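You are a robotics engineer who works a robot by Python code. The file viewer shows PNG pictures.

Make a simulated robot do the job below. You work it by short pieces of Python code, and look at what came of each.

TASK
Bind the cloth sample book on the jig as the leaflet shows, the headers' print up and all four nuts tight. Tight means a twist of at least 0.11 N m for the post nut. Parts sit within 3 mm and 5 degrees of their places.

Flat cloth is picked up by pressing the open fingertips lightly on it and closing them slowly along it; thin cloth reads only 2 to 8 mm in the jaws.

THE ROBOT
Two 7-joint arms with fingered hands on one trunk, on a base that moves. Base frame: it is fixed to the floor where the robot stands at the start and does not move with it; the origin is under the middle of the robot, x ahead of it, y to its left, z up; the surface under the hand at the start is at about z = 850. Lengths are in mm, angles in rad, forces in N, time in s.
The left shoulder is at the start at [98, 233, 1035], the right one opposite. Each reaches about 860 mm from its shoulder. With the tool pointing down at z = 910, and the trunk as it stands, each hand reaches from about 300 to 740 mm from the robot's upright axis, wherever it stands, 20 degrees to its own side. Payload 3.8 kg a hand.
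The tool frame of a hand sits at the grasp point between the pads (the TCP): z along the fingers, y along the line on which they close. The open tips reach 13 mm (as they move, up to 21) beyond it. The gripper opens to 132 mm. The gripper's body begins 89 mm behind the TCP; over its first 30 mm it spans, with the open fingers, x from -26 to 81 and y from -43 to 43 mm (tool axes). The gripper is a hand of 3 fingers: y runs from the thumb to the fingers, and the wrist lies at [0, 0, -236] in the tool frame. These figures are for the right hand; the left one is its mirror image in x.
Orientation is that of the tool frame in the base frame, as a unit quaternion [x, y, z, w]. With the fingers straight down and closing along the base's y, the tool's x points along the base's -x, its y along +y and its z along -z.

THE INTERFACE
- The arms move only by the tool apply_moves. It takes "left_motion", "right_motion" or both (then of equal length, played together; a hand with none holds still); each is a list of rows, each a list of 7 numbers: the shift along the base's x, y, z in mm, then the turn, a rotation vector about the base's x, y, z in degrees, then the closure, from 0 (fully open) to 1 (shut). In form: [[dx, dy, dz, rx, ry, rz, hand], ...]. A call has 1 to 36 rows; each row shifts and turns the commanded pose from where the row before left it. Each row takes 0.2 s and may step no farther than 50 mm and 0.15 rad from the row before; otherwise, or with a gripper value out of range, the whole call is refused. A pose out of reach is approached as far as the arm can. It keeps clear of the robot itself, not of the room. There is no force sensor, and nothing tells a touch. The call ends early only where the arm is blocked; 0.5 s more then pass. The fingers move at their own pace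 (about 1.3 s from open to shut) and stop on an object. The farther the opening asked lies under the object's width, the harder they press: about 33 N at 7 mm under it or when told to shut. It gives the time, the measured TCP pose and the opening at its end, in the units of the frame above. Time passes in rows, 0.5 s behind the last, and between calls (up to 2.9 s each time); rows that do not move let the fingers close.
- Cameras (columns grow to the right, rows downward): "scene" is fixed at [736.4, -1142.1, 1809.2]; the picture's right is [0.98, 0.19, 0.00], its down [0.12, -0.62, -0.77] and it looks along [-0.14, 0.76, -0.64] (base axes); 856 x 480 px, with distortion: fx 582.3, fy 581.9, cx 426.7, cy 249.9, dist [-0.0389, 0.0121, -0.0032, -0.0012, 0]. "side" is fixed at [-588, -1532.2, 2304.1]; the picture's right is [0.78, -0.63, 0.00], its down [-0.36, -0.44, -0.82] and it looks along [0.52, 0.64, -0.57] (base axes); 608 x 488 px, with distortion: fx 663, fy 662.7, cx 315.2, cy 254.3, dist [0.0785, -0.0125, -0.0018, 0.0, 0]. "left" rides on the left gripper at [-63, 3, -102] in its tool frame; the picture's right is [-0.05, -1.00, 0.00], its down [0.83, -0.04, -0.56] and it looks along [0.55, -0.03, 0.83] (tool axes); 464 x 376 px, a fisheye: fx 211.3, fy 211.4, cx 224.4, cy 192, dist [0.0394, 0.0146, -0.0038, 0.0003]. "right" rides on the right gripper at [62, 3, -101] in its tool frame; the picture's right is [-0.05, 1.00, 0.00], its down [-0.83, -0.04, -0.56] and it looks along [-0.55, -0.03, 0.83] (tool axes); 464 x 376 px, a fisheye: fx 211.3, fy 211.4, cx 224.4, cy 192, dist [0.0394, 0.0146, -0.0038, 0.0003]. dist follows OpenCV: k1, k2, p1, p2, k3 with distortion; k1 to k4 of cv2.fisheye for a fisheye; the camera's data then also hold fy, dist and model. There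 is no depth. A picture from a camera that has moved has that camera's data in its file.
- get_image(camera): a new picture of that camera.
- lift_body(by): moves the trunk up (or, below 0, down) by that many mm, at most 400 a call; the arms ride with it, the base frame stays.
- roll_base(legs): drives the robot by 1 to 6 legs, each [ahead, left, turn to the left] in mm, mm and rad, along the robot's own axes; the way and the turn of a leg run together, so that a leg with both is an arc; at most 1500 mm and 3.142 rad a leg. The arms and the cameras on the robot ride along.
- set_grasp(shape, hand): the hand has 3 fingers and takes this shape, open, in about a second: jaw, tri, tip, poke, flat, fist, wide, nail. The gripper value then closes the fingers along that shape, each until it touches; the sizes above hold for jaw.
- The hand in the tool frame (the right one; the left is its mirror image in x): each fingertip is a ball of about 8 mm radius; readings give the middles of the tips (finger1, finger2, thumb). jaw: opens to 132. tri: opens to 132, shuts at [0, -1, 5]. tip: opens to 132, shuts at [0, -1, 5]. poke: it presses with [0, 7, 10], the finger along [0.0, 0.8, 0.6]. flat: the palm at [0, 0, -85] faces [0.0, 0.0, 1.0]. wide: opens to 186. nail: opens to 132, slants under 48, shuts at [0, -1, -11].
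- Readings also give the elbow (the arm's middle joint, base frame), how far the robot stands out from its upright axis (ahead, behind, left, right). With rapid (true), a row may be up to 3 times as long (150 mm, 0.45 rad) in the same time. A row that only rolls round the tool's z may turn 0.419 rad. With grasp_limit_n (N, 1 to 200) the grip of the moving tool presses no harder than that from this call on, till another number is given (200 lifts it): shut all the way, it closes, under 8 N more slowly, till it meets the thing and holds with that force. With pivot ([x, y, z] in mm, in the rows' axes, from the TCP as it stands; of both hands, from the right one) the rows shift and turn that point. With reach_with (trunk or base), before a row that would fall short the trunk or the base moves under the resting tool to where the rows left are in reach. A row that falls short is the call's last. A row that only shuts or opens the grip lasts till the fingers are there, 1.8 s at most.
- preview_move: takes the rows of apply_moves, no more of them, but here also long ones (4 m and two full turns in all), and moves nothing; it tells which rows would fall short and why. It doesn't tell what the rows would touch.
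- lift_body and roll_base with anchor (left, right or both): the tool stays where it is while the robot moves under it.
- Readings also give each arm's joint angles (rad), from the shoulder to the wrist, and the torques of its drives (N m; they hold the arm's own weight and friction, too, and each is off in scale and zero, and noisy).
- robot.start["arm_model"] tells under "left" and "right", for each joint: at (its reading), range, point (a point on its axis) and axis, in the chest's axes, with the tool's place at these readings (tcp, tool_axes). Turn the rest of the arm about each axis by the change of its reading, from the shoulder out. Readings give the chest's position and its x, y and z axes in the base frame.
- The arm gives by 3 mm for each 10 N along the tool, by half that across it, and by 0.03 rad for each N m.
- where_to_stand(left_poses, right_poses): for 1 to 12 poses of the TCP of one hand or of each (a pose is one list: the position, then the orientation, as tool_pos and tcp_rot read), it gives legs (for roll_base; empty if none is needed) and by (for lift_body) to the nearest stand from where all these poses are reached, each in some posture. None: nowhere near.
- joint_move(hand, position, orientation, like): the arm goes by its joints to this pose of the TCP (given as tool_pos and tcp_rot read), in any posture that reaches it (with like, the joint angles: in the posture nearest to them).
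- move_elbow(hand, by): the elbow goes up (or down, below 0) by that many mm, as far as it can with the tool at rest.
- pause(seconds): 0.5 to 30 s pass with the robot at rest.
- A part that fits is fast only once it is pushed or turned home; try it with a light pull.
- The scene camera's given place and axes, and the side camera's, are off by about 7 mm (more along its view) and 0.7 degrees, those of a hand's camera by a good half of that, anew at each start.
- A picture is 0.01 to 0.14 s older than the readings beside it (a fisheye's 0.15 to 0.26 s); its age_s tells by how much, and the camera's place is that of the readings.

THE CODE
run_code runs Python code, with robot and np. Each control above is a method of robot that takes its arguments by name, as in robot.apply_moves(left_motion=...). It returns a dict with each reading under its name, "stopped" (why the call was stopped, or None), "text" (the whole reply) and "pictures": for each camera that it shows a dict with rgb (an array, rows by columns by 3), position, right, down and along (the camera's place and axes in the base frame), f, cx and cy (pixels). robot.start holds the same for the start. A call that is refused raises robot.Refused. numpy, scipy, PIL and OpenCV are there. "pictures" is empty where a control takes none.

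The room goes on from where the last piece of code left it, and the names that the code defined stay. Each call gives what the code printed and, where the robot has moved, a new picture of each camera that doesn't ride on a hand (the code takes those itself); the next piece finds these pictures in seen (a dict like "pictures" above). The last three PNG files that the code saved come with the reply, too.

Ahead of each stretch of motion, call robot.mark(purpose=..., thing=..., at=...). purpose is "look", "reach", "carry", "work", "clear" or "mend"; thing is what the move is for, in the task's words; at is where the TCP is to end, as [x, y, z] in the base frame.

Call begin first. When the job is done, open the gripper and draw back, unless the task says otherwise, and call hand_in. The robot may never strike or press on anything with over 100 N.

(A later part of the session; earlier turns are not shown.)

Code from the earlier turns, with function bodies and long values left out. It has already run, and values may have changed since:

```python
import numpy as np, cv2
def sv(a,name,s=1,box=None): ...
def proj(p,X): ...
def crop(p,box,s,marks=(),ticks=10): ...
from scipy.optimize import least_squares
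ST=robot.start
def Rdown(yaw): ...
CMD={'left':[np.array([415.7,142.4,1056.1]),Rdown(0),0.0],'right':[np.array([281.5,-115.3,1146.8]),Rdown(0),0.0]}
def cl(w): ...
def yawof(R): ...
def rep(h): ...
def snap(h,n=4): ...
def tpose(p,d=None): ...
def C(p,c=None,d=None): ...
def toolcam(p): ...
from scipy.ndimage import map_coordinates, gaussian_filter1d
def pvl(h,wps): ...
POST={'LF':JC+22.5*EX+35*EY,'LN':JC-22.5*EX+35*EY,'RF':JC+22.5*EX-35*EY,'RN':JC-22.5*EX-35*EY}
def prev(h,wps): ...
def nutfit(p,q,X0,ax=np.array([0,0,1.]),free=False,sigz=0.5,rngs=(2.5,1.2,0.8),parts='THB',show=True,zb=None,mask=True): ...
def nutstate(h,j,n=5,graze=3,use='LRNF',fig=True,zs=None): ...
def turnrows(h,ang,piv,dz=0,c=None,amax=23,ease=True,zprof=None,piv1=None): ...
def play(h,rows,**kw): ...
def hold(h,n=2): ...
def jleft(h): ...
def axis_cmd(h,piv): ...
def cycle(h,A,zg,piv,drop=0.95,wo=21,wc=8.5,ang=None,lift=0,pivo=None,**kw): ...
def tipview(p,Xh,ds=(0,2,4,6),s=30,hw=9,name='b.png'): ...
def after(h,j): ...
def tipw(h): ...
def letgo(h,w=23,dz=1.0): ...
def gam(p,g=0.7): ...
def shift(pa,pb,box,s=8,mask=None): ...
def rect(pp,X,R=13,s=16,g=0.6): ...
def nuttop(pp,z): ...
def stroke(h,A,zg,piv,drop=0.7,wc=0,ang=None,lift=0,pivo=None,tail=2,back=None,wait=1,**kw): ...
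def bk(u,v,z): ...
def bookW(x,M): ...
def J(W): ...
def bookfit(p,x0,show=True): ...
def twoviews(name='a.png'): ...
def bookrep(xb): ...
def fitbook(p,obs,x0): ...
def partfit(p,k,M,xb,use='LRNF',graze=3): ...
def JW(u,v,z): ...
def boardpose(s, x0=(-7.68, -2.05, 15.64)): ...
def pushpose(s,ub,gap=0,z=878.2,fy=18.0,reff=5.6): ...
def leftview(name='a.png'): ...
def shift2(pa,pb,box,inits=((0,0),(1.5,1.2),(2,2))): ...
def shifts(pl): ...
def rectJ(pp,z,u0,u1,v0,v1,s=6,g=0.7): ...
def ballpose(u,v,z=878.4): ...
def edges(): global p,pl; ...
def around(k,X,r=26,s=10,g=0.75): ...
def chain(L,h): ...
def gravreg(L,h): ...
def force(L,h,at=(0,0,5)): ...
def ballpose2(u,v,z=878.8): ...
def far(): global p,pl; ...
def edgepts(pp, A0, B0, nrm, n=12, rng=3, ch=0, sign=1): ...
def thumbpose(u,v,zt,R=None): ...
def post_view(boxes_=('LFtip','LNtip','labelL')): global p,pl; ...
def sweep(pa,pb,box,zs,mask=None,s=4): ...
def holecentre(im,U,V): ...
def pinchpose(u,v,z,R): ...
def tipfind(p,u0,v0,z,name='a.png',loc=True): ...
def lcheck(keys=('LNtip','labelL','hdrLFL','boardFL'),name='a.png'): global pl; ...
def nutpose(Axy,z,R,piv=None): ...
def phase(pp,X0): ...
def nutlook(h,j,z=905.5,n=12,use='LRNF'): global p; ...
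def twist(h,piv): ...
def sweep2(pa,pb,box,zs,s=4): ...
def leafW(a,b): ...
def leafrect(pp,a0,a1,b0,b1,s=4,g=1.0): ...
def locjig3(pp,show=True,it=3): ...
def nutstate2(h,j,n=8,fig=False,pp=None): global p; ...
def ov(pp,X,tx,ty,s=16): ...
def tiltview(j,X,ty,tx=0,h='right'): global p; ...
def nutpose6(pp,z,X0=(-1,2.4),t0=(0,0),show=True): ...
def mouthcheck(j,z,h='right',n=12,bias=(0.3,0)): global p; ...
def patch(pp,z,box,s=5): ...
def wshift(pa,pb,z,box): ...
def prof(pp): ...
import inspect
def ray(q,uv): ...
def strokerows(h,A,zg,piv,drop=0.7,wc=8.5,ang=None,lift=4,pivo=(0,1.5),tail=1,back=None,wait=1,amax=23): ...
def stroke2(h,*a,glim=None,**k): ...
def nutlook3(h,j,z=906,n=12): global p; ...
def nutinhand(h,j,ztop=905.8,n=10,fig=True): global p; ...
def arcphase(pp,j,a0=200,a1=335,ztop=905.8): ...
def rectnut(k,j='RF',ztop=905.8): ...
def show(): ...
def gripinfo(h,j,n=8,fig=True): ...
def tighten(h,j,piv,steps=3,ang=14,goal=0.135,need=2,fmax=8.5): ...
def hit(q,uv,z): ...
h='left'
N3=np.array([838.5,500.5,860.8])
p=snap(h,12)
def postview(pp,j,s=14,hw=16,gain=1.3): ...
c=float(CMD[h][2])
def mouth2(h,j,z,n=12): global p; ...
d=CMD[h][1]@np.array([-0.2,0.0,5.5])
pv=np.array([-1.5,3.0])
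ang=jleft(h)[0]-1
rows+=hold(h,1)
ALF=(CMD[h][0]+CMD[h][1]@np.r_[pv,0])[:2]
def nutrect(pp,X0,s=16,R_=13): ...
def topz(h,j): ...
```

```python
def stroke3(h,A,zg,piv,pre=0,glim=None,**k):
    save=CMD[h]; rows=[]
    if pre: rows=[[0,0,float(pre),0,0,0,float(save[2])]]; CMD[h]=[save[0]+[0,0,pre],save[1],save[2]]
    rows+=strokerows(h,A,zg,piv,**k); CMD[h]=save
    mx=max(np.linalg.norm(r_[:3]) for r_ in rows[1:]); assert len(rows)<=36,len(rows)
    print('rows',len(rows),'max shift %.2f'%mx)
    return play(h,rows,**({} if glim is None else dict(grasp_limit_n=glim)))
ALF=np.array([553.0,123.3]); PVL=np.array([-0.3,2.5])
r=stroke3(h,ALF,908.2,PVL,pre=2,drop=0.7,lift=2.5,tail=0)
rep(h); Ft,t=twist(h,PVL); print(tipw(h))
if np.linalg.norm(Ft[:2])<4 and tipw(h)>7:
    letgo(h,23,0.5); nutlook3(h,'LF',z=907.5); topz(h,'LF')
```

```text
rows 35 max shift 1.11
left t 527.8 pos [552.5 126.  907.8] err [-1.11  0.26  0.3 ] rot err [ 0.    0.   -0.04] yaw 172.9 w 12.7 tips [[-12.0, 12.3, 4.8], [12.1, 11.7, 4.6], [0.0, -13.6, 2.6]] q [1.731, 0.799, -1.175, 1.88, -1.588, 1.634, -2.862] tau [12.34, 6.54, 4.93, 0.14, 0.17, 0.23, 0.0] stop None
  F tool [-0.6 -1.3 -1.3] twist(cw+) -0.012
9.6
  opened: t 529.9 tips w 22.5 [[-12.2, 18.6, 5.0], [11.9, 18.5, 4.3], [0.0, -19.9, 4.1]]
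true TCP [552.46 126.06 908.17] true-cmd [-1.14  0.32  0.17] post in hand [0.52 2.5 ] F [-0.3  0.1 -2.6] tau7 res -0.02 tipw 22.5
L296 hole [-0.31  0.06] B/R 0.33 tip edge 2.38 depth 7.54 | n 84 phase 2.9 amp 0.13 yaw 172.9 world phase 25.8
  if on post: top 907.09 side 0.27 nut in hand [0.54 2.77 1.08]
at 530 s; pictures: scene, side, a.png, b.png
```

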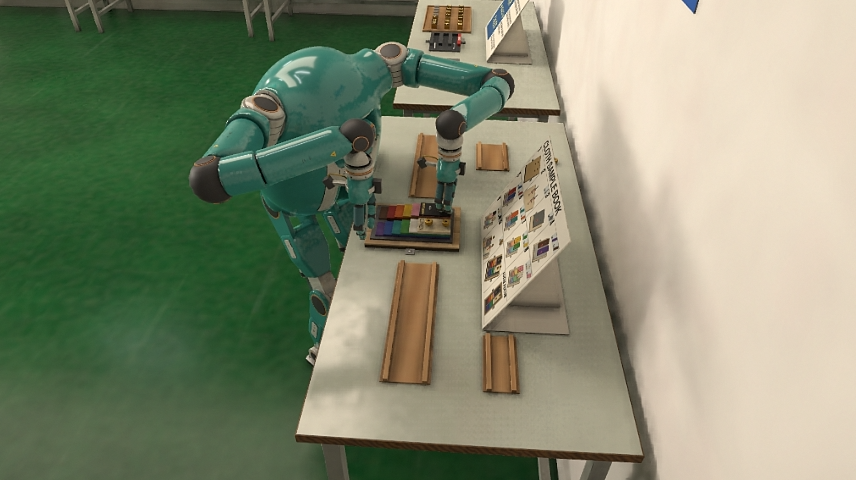

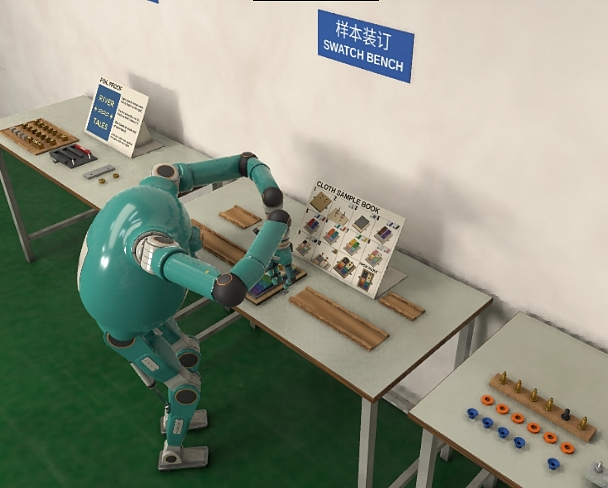

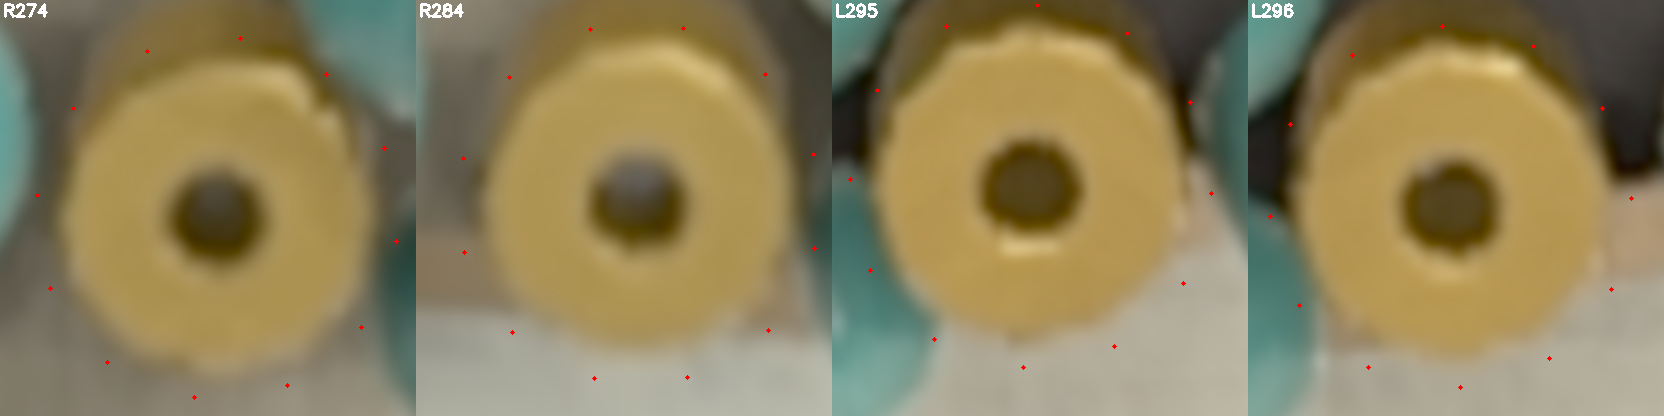

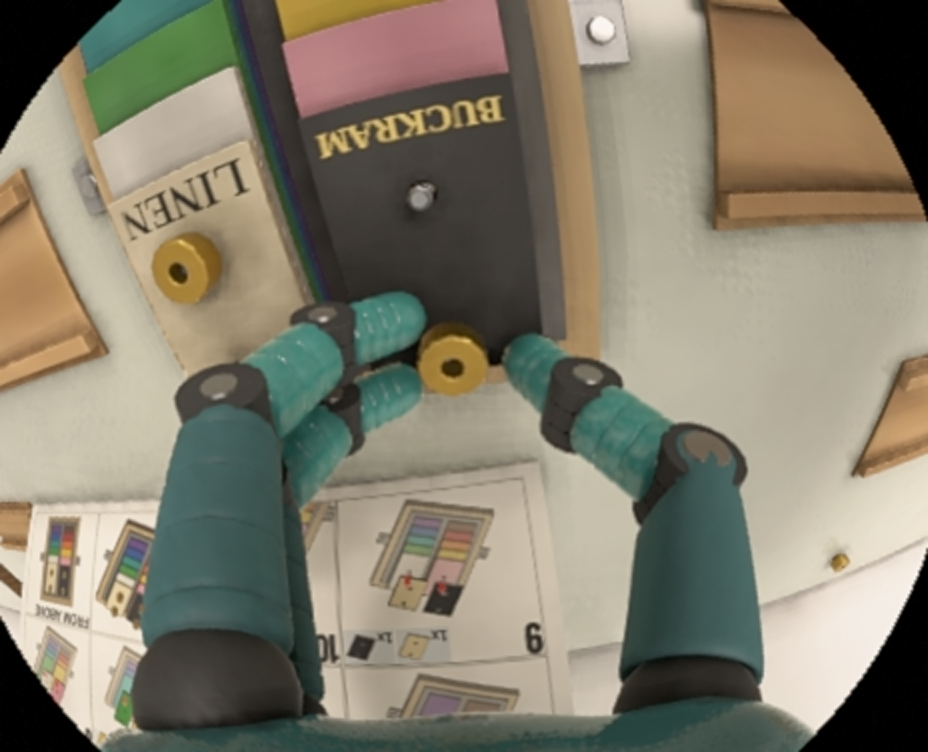

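```python
r=stroke3(h,ALF,907.9,PVL,drop=0.8,lift=3,tail=0)
rep(h); Ft,t=twist(h,PVL); print(tipw(h))
if np.linalg.norm(Ft[:2])<4 and tipw(h)>7:
    letgo(h,23,0.5); nutlook3(h,'LF',z=907); topz(h,'LF')
```

```text
rows 34 max shift 1.17
left t 538.1 pos [553.1 124.6 906.4] err [-0.51 -1.14 -0.7 ] rot err [ 0.11 -0.12 -0.27] yaw 172.7 w 12.2 tips [[-12.3, 13.3, 5.3], [11.9, 12.9, 5.5], [0.5, -12.2, 3.0]] q [1.724, 0.791, -1.176, 1.869, -1.597, 1.635, -2.869] tau [11.42, 4.86, 4.21, -0.3, 0.02, -0.03, -0.06] stop None
  F tool [-0.4 -0.   2. ] twist(cw+) 0.049
9.3
  opened: t 539.6 tips w 20.5 [[-11.8, 18.2, 4.7], [11.7, 17.7, 5.0], [0.4, -18.6, 3.9]]
true TCP [552.33 125.02 906.  ] true-cmd [-1.28 -0.73 -1.6 ] post in hand [0.53 1.44] F [ 0.2 -0.2 -3.2] tau7 res -0.01 tipw 20.5
L297 hole [-0.52  0.72] B/R 0.39 tip edge -1.03 depth 2.00 | n 82 phase 20.2 amp 0.12 yaw 172.8 world phase 13.0
  if on post: top 906.12 side 0.54 nut in hand [ 0.58  1.98 -0.13]
at 540 s; pictures: scene, side, a.png, b.png
```

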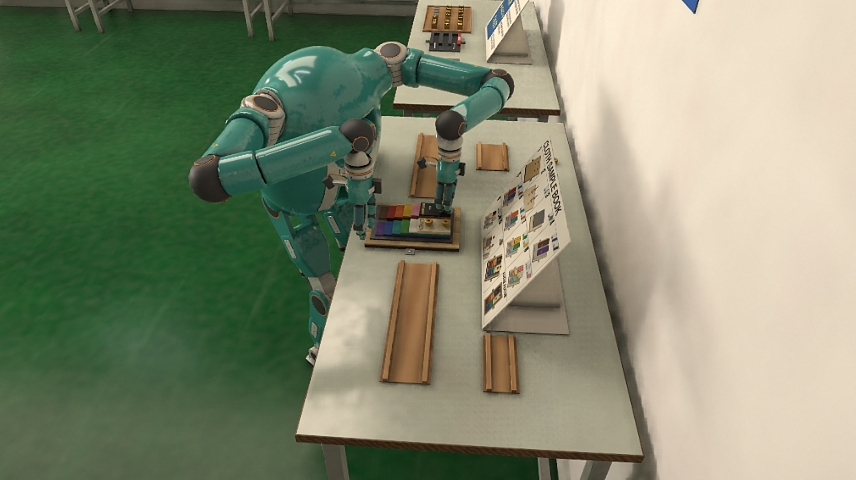

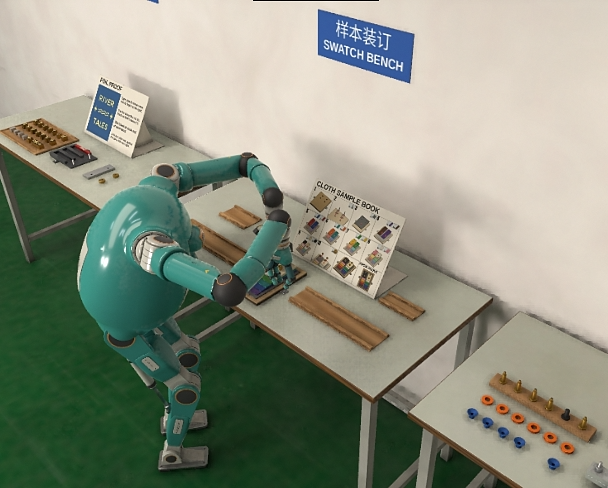

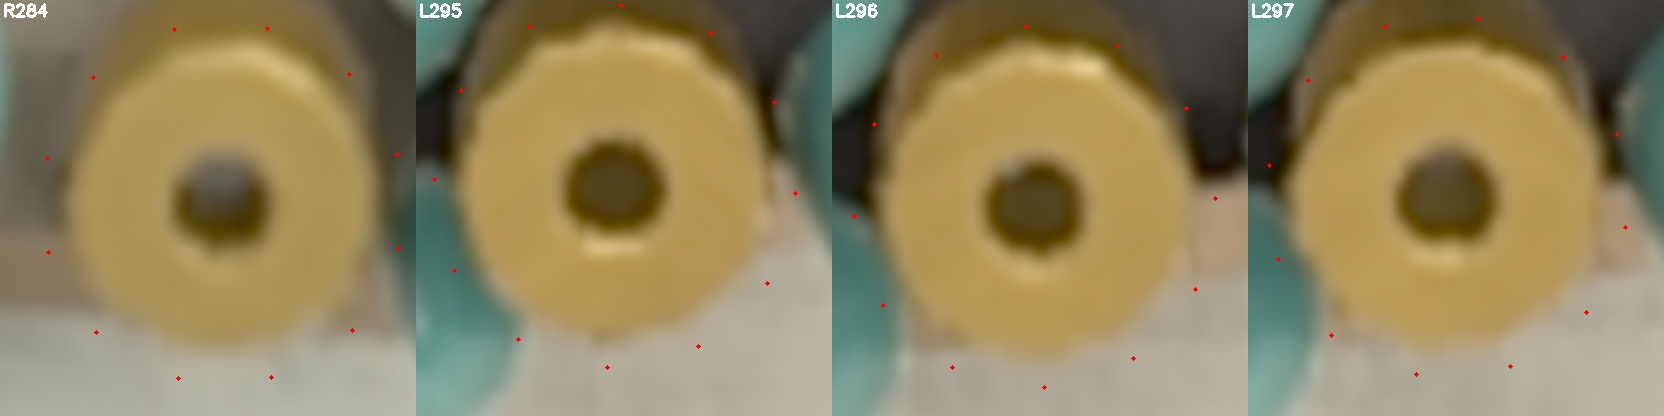

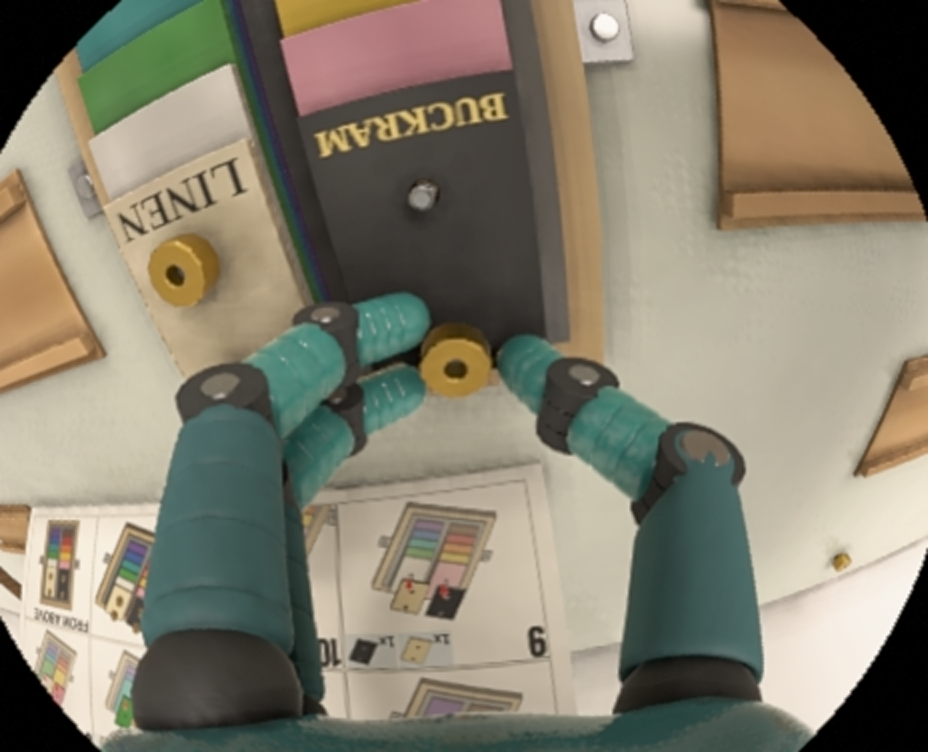

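```python
r=stroke3(h,ALF,908.5,PVL,pre=1.5,drop=0.7,lift=2.5,tail=0)
rep(h); Ft,t=twist(h,PVL); print(tipw(h))
if np.linalg.norm(Ft[:2])<4 and tipw(h)>7 and min(np.array(ST['left_fingertips'])[:2,1])>9:
    letgo(h,23,0.5); nutlook3(h,'LF',z=906.5); topz(h,'LF')
else: Xh,Ft,tw=gripinfo(h,'LF')
```

```text
rows 35 max shift 1.07
left t 548.8 pos [552.2 124.6 907.8] err [-1.41 -1.14  0.  ] rot err [ 0.23 -0.01 -0.15] yaw 172.8 w 15.5 tips [[-12.1, 12.9, 4.3], [12.2, 12.6, 3.5], [-0.2, -14.4, 2.7]] q [1.738, 0.796, -1.183, 1.873, -1.587, 1.628, -2.868] tau [12.44, 6.37, 5.23, 0.42, 0.08, 0.01, -0.07] stop None
  F tool [-0.6 -0.4 -1.3] twist(cw+) 0.058
11.1
  opened: t 550.6 tips w 22.5 [[-11.6, 18.4, 4.8], [12.1, 19.0, 5.4], [0.3, -19.8, 4.7]]
true TCP [554.21 125.09 908.47] true-cmd [ 0.6  -0.66  0.17] post in hand [-1.32  1.75] F [-0.2  0.3 -2. ] tau7 res -0.03 tipw 22.5
L298 hole [-0.19 -0.45] B/R 0.57 tip edge 0.14 depth 4.10 | n 77 phase 5.5 amp 0.10 yaw 172.7 world phase 28.2
  if on post: top 907.55 side 0.31 nut in hand [-1.3   2.06  0.92]
at 551 s; pictures: scene, side, a.png, b.png
```

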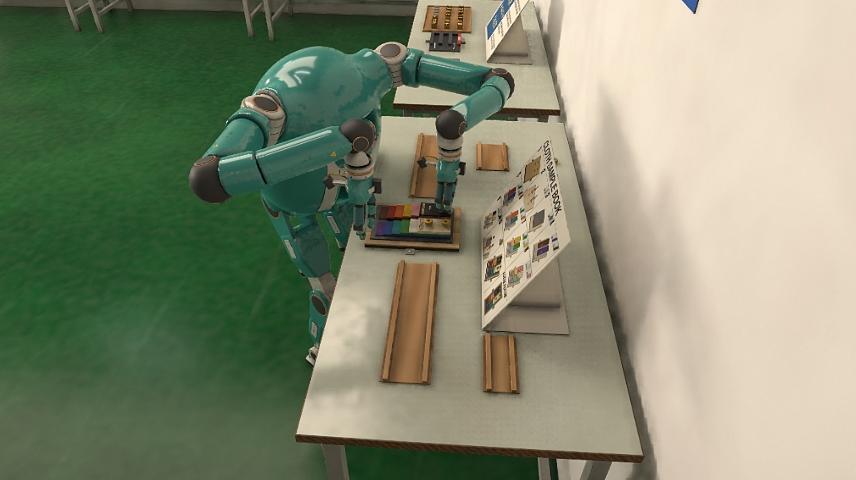

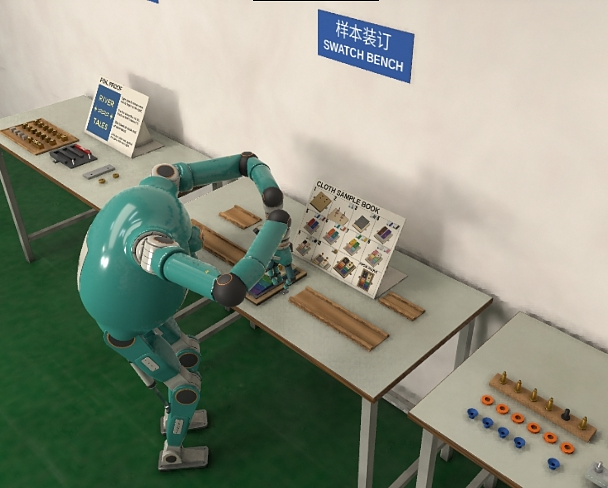

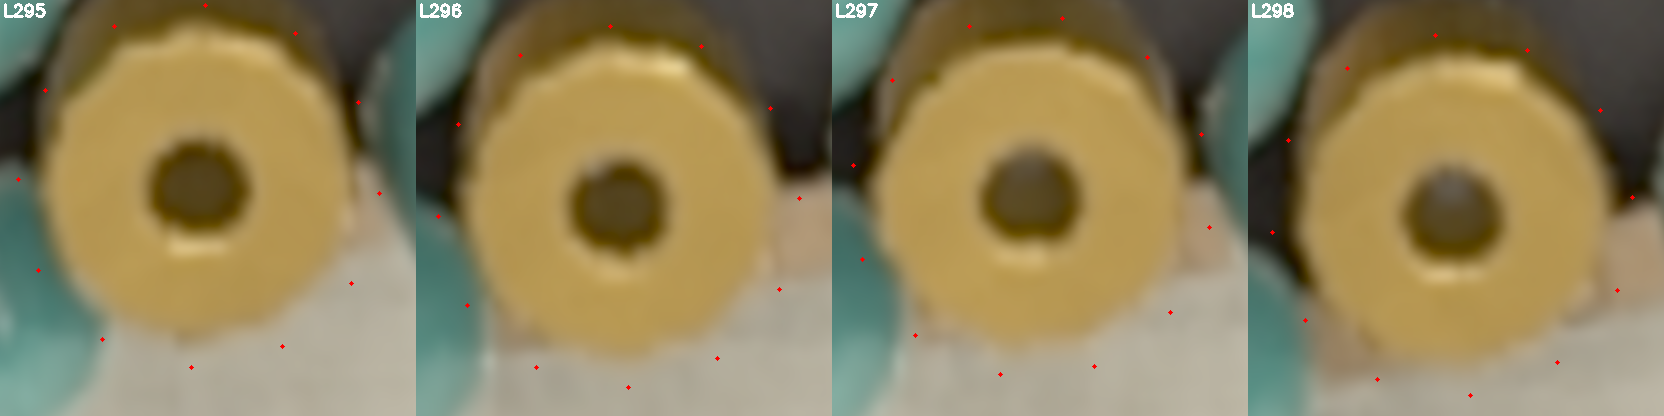

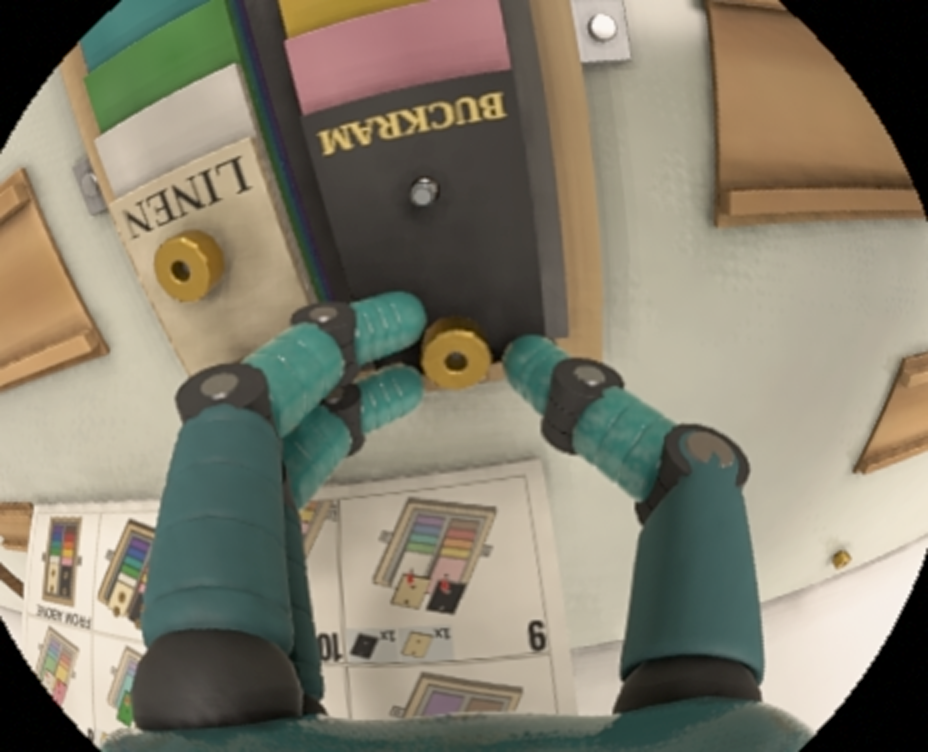

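```python
PVT=np.array([-0.3,1.7])
r=stroke3(h,ALF,907.9,PVT,drop=0.5,lift=3,tail=0,ang=268)
rep(h); Xh,Ft,tw=gripinfo(h,'LF'); print(jleft(h))
```

```text
rows 31 max shift 1.02
left t 558.1 pos [551.8 124.  907.9] err [ 0.01 -0.53  0.5 ] rot err [-0.    0.26  0.2 ] yaw -125.4 w 12.8 tips [[-11.7, 14.6, 4.9], [12.6, 10.9, 3.6], [-0.5, -14.1, 4.0]] q [1.752, 0.801, -1.196, 1.876, -1.574, 1.616, -1.785] tau [11.15, 5.36, 4.45, 0.15, -0.24, -0.33, -0.1] stop None
  TCP [551.73 124.76 907.64] true-cmd [-0.06  0.23  0.24] post in hand [-0.49  1.48  1.84] nut in hand [-0.86  1.86  1.84] nut-post [ 0.11 -0.51] F [ 0.2 -1.4 -1.8]
  t 558.1 w 12.8 tips [[-11.7, 14.6, 4.9], [12.6, 10.9, 3.6], [-0.5, -14.1, 4.0]] dist [16.7 16.2 16. ] r [-1.18 -0.08  0.3   0.25 -0.19 -0.28 -0.09]
  F tool [-1.   1.   1.8] twist(cw+) 0.089
(np.float64(63.88479415708679), np.float64(268.43072701879066))
at 558 s; pictures: scene, side, a.png
```

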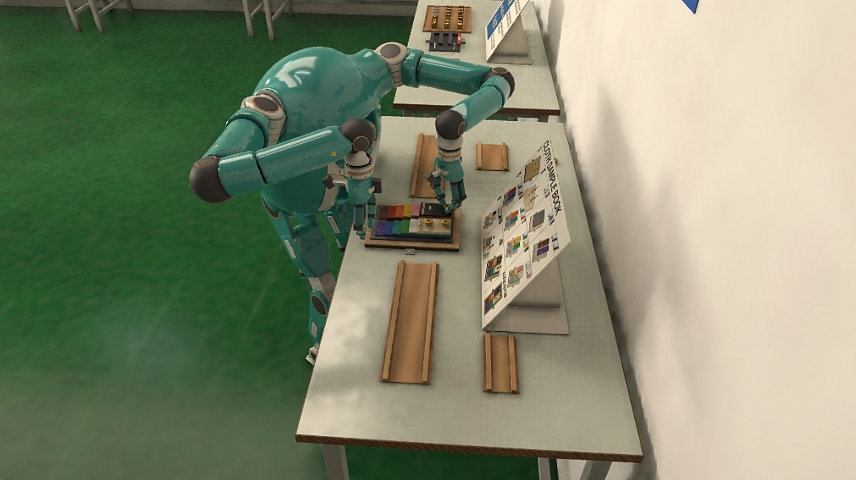

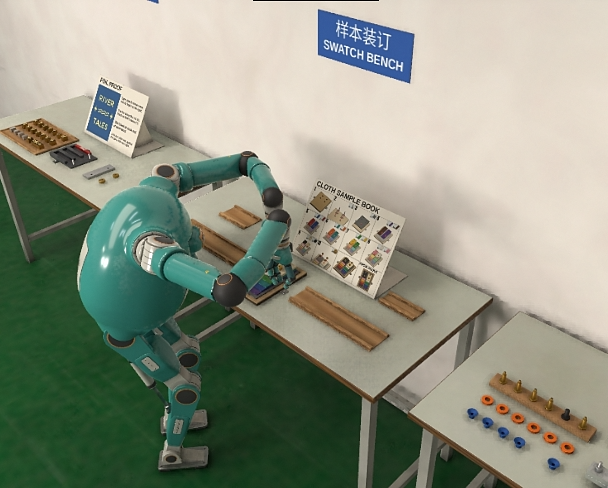

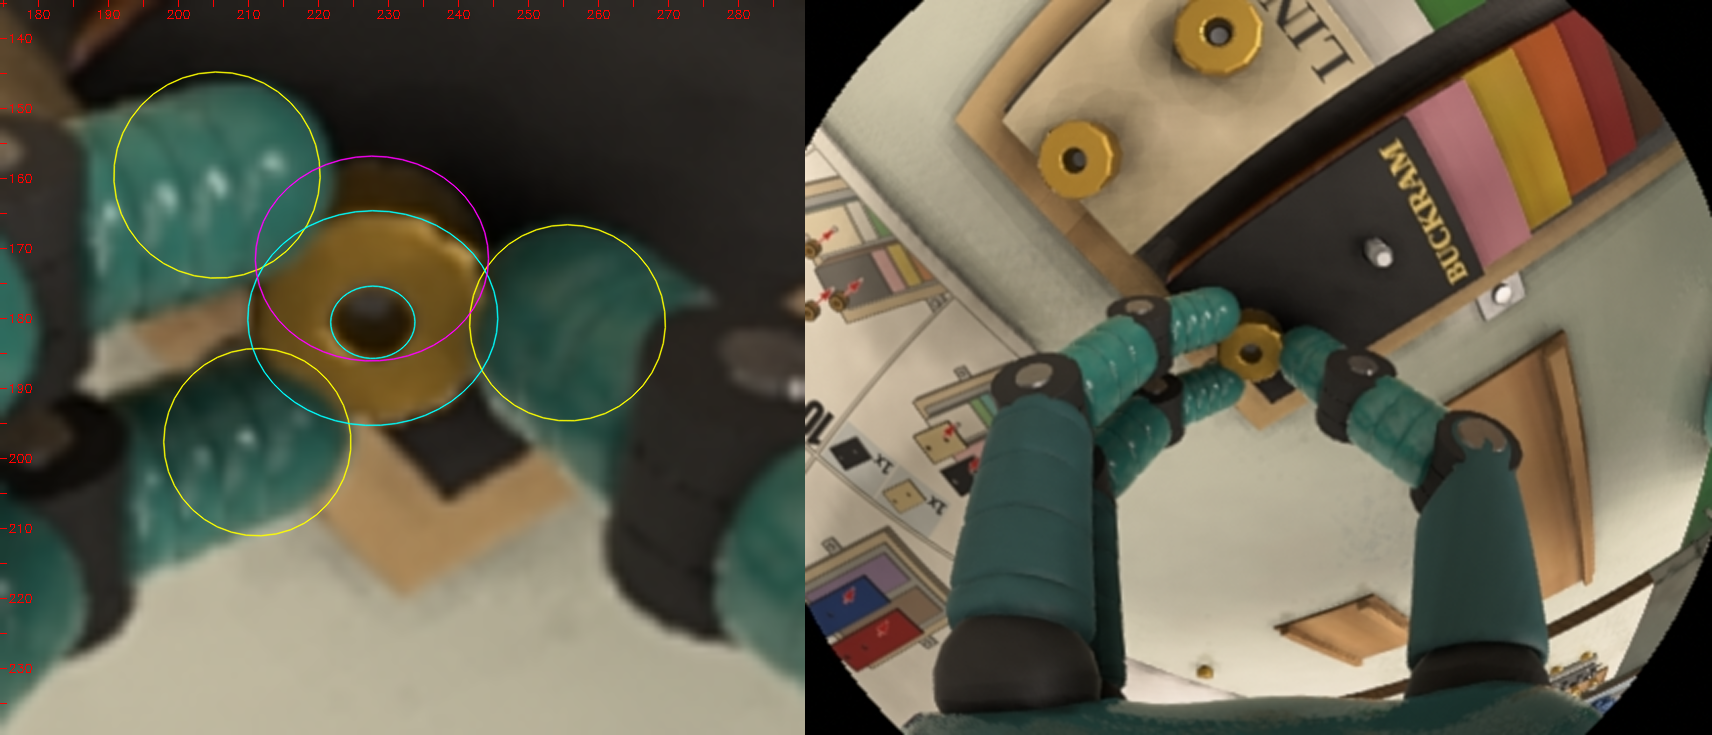

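```python
robot.mark(purpose='work',thing='nut 4: twist it tight',at=[553,123,907])
cg2=float(cl(4.5))
r=play(h,[[0,0,0,0,0,0,cg2]]*3,grasp_limit_n=21)
Xh,Ft,tw=gripinfo(h,'LF')
if np.linalg.norm(Ft[:2])<5: tighten(h,'LF',(-0.5,2.0),steps=4,ang=12,goal=0.165,need=2,fmax=7.5)
print(jleft(h))
```

```text
TCP [551.71 125.19 907.58] true-cmd [-0.08  0.65  0.18] post in hand [-0.8   1.75  1.78] nut in hand [-1.12  2.12  1.78] nut-post [ 0.11 -0.47] F [ 0.1 -1.8 -2.4]
  t 558.8 w 11.4 tips [[-12.2, 13.7, 4.8], [12.0, 9.0, 4.0], [-0.3, -13.2, 3.1]] dist [16.  14.8 15.3] r [-1.23  0.07  0.06 -0.23 -0.19 -0.39 -0.1 ]
  F tool [-1.4  1.1  2.4] twist(cw+) 0.098
  TCP [553.05 125.76 907.23] true-cmd [ 0.9   0.98 -0.17] post in hand [-1.83  1.34  1.43] nut in hand [-2.13  1.89  1.44] nut-post [ 0.17 -0.6 ] F [-1.8 -2.2 -2.6]
  t 559.6 w 10.7 tips [[-11.3, 13.9, 5.1], [12.0, 7.1, 3.1], [-0.3, -13.2, 3.1]] dist [15.1 15.1 15.2] r [-0.84 -2.43 -0.11  0.16  0.18 -0.64 -0.12]
  F tool [-2.8  0.4  2.6] twist(cw+) 0.116
  TCP [553.59 126.13 907.29] true-cmd [ 1.04  1.19 -0.11] post in hand [-2.19  1.69  1.49] nut in hand [-2.35  2.49  1.49] nut-post [ 0.3  -0.76] F [-1.3 -3.2 -1.4]
  t 560.4 w 10.0 tips [[-11.3, 13.9, 5.1], [11.7, 7.1, 2.6], [0.3, -11.7, 2.5]] dist [14.5 14.8 14.4] r [ 0.17 -2.63  0.28 -0.15 -0.03 -0.81 -0.14]
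  F tool [-2.8  2.1  1.4] twist(cw+) 0.138
  TCP [554.43 126.11 907.06] true-cmd [ 1.46  1.09 -0.34] post in hand [-2.51  1.87  1.25] nut in hand [-2.61  2.53  1.25] nut-post [ 0.12 -0.65] F [-3.  -1.6 -1.3]
  t 561.2 w 10.4 tips [[-11.3, 13.9, 5.1], [11.7, 7.1, 2.6], [0.3, -11.7, 2.5]] dist [14.3 15.  14.5] r [-0.35 -3.39  0.08  0.89  0.48 -0.6  -0.2 ]
  F tool [-3.4  0.5  1.3] twist(cw+) 0.193
  TCP [555.02 126.03 907.32] true-cmd [ 1.62  1.02 -0.08] post in hand [-2.73  2.1   1.5 ] nut in hand [-2.73  2.69  1.5 ] nut-post [ 0.1  -0.59] F [-2.9 -1.8 -0.4]
  t 562.0 w 9.6 tips [[-11.3, 13.9, 5.1], [11.7, 7.1, 2.6], [0.3, -11.7, 2.5]] dist [14.1 15.1 14.7] r [ 0.24 -3.24  0.23  1.01  0.44 -0.63 -0.24]
  F tool [-3.1  1.4  0.4] twist(cw+) 0.236
[np.float64(0.116), np.float64(0.138), np.float64(0.193), np.float64(0.236)]
(np.float64(16.157409822689218), np.float64(316.15811135318825))
at 562 s; pictures: scene, side, a.png, b.png
```

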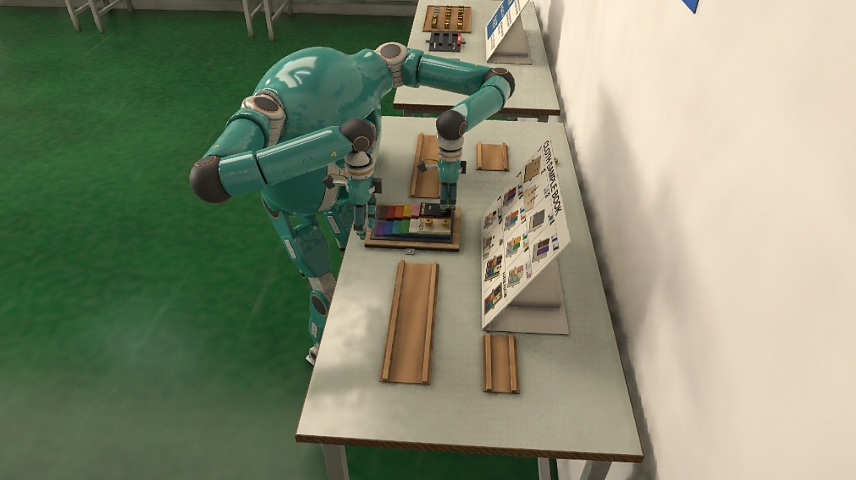

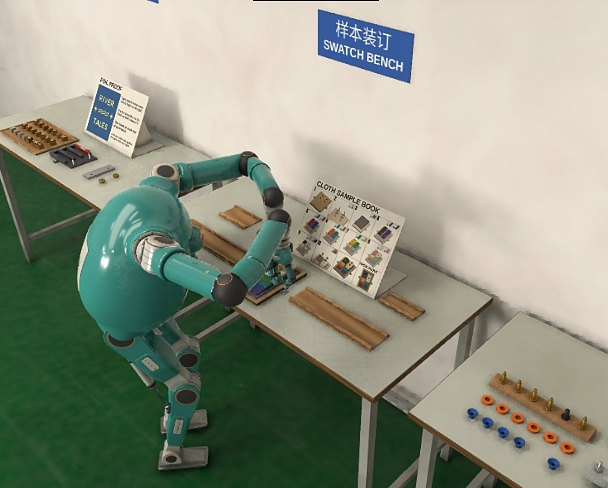

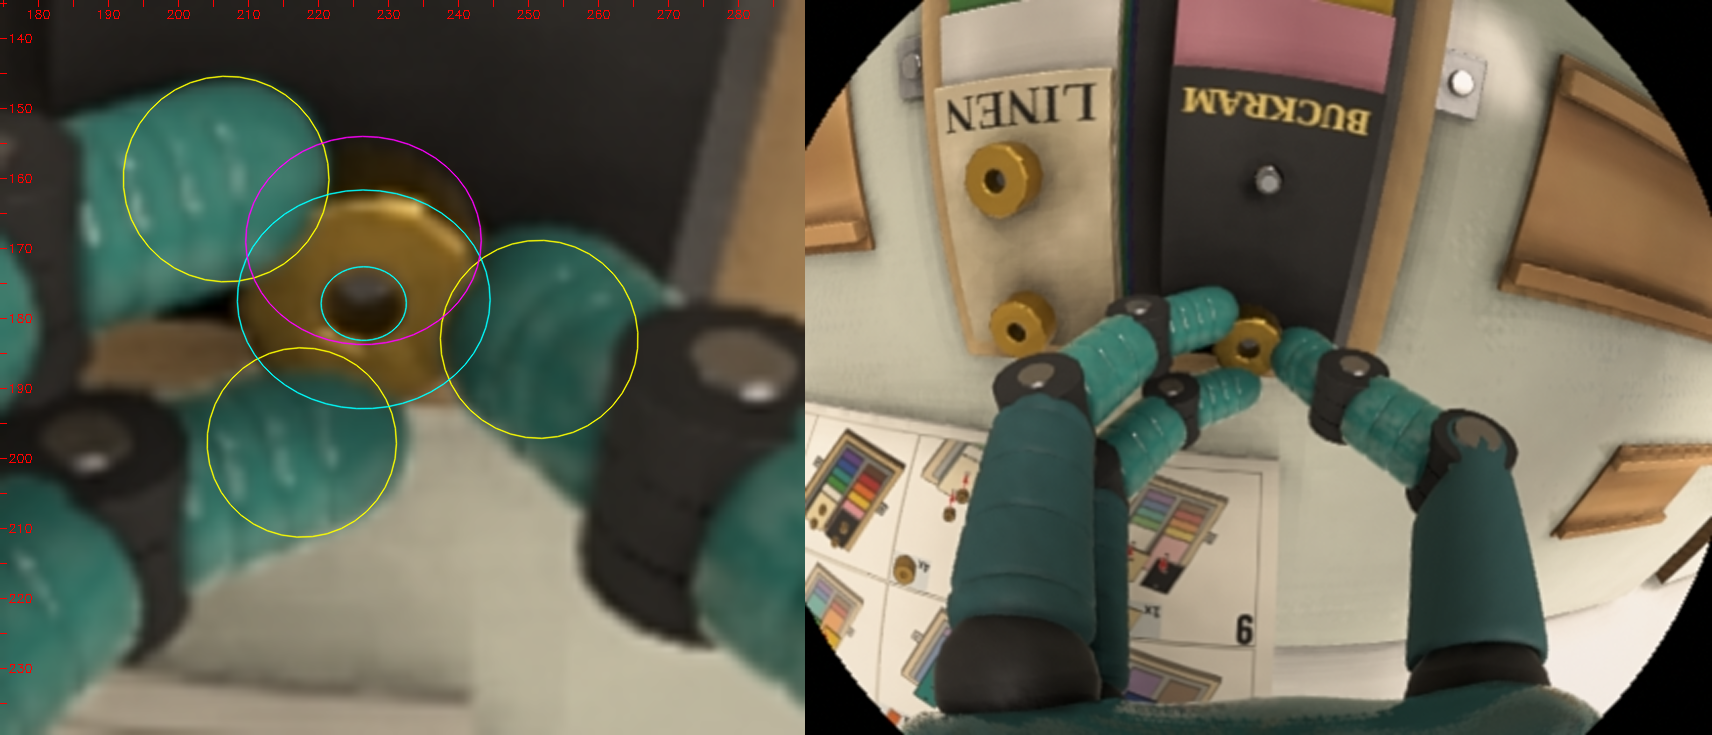

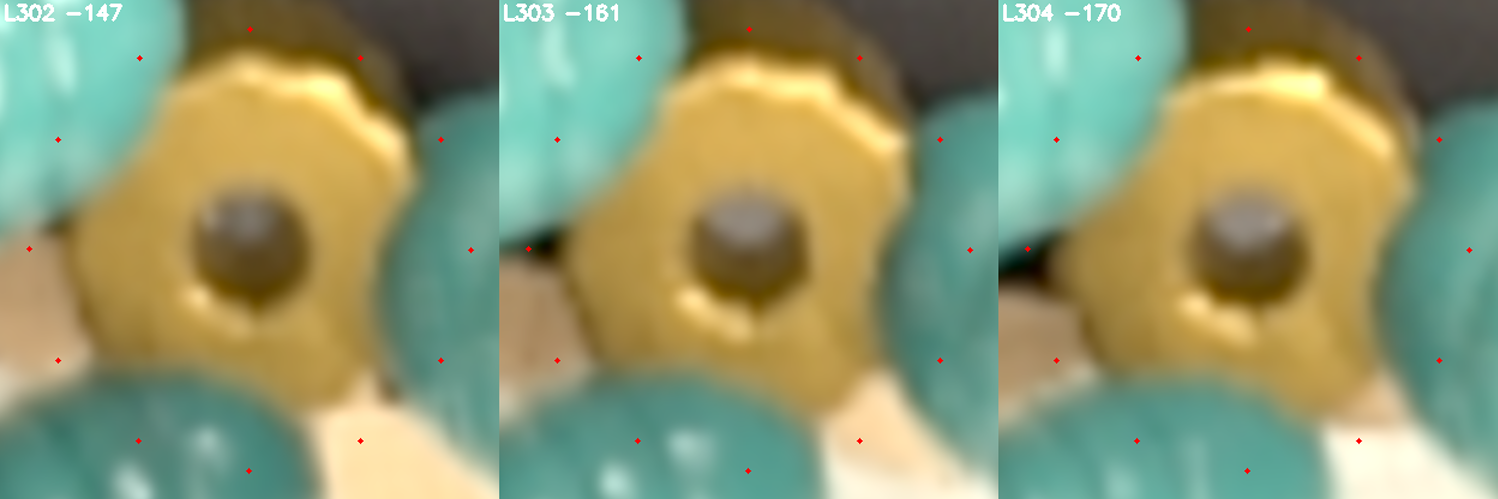

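```python
robot.mark(purpose='clear',thing='nut 4',at=[553,123,935])
d=CMD[h][1]@np.array([1.3,-0.5,-0.3]); co=float(cl(24))
r=play(h,[[float(d[0]),float(d[1]),float(d[2]),0,0,0,co]]+[[0,0,0,0,0,0,co]]*2,grasp_limit_n=10)
print(ST['clock'],ST['left_fingertips'],force(ST,h)); nutlook3(h,'LF',z=905.7)
P0,R0,c0=CMD[h]; print(yawof(R0),ST['left_joint angles'])
# plan to nut 3
for yw in(187,170):
    Rl=Rdown(yw); Tl=np.r_[N3[:2]-(Rl@[0,2,0])[:2],884]
    pvl('left',[dict(P=P0+[0,10,35]),dict(P=[700,400,950],R=Rl),dict(P=Tl+[0,0,30]),dict(P=Tl)])
```

```text
563.1 [[-11.6, 21.0, 4.7], [12.6, 22.3, 4.8], [0.2, -20.6, 3.7]] (array([-0.2, -0.1, -2.2]), array([-1.04, -1.02, -0.48,  0.48,  0.01, -0.01,  0.02]))
true TCP [554.67 124.26 908.31] true-cmd [ 0.04 -1.39  0.61] post in hand [-2.07  0.5 ] F [-0.2 -0.1 -2.2] tau7 res 0.02 tipw 26.2
L305 hole [-0.44 -0.49] B/R 0.76 tip edge 0.11 depth 4.11 | n 86 phase 16.4 amp 0.06 yaw -173.3 world phase 23.0
-173.58822497749267 [1.752, 0.799, -1.192, 1.869, -1.578, 1.623, -2.63]
left hand would fall short: row 2, 3, 4 (row 2: joint 7 at its end (1 is at the shoulder); short by 106.0 mm and 0.0 rad; another posture of the arm reaches the last pose; with reach_with the robot looks for a place from which the rows are in reach)
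left fingertips at the last pose, as now bent (base frame): [[829.0, 480.0, 879.0], [853.0, 481.0, 879.0], [835.0, 523.0, 881.0]]
left hand would fall short: row 2, 3, 4 (row 2: joint 7 at its end (1 is at the shoulder); short by 159.0 mm and 0.157 rad; another posture of the arm reaches the last pose; with reach_with the robot looks for a place from which the rows are in reach)
left fingertips at the last pose, as now bent (base frame): [[823.0, 483.0, 879.0], [847.0, 478.0, 879.0], [842.0, 523.0, 881.0]]
at 563 s; pictures: scene, side, a.png, b.png
```

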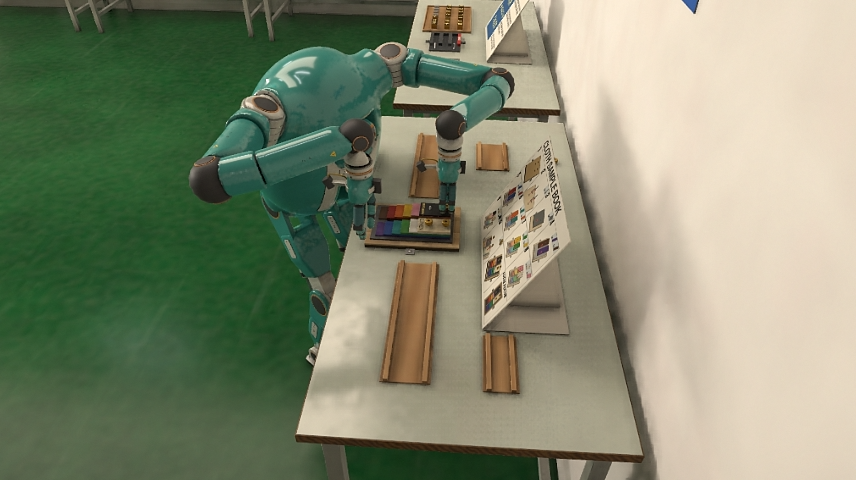

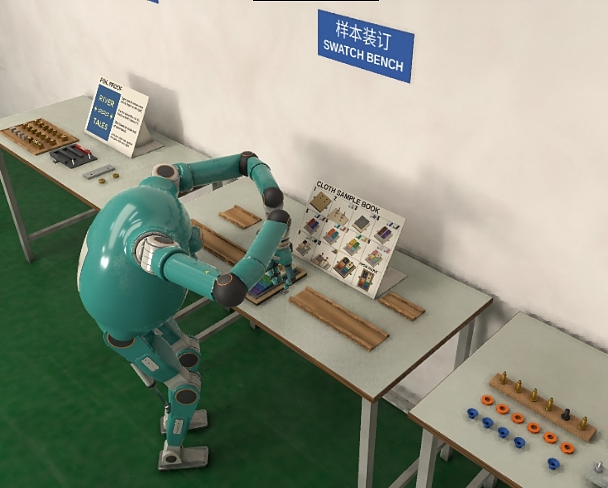

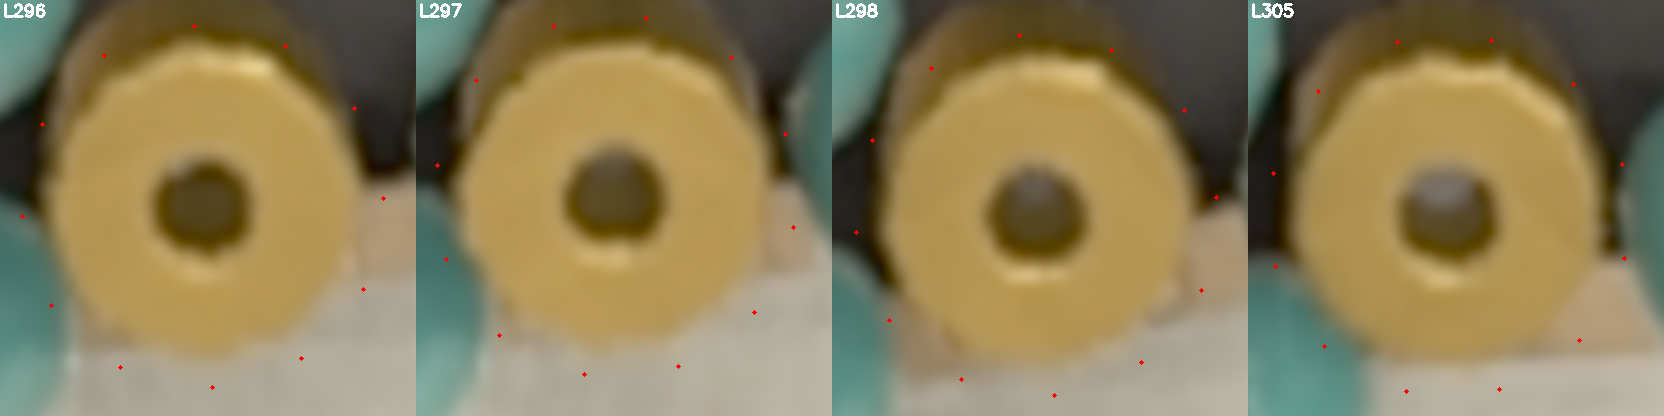

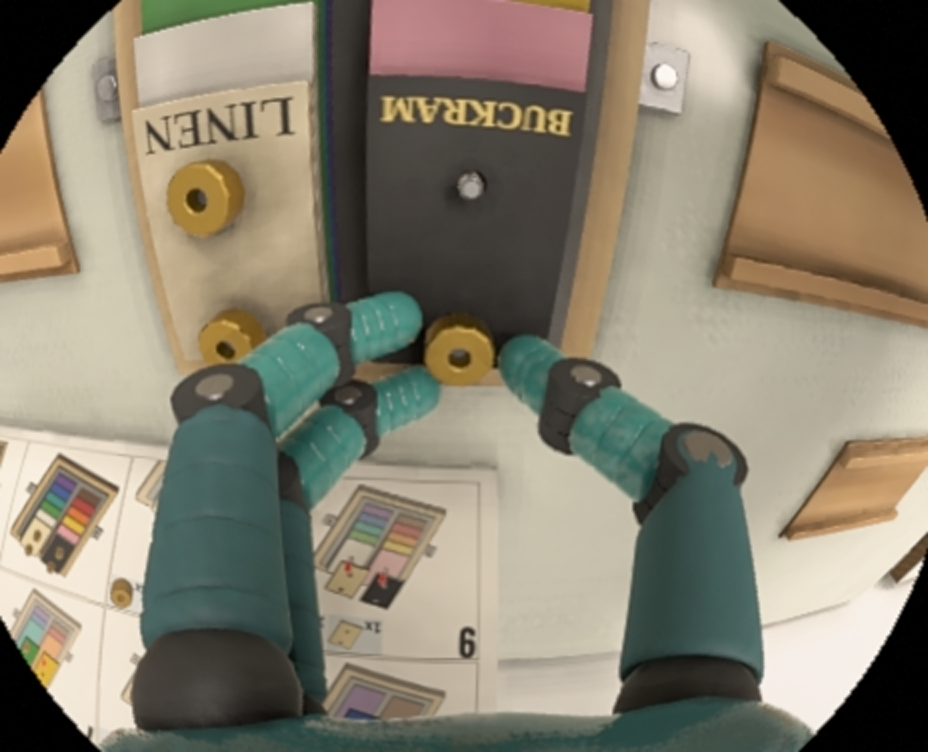

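```python
sc=snap('scene',4); sd=snap('side',4)
a=crop(sc,(500,380,700,480),6,ticks=10); b=crop(sd,(340,340,470,440),6,ticks=10)
sv(np.hstack([a,b]),'a.png'); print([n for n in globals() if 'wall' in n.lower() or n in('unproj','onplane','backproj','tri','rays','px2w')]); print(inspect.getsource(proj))
```

```text
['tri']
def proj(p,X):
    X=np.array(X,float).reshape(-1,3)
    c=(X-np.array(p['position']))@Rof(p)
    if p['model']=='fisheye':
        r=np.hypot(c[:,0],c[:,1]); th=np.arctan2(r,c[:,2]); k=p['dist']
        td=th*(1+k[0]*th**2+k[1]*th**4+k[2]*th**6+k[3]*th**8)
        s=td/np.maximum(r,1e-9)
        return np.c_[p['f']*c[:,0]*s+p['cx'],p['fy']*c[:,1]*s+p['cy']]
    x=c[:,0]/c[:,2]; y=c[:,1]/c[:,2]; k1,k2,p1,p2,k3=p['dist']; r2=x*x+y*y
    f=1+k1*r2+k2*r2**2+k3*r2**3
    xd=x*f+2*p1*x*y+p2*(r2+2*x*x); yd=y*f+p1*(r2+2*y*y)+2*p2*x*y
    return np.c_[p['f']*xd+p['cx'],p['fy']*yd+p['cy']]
at 563 s; pictures: a.png
```

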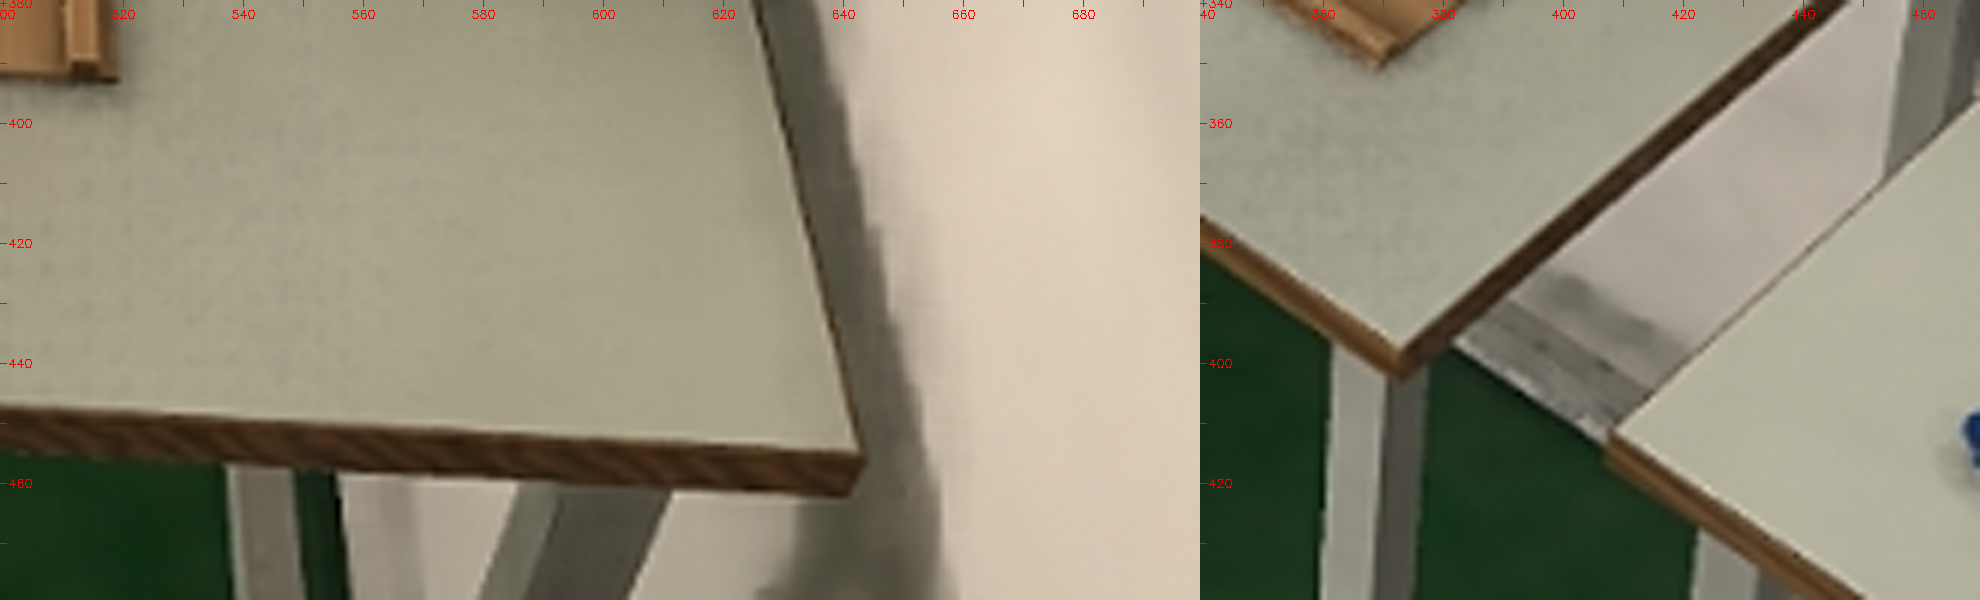

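```python
def hit2(q,uv,z):
    so=least_squares(lambda x:proj(q,np.r_[x,z])[0]-np.array(uv),[700,-200.]); return so.x.round()
print('wall foot',hit2(C(sc),(555.5,460),0),hit2(C(sc),(557.5,479),0),hit2(C(sd),(381,397),0),hit2(C(sd),(406,413),0))
print('table far corners',hit2(C(sc),(642.5,455),850.8),hit2(C(sc),(564,123),850.8))
```

```text
wall foot [983. -18.] [991. -88.] [1005.  -38.] [1027. -179.]
table far corners [1023. -506.] [866. 777.]
at 563 s; pictures: none, as the robot has not moved
```

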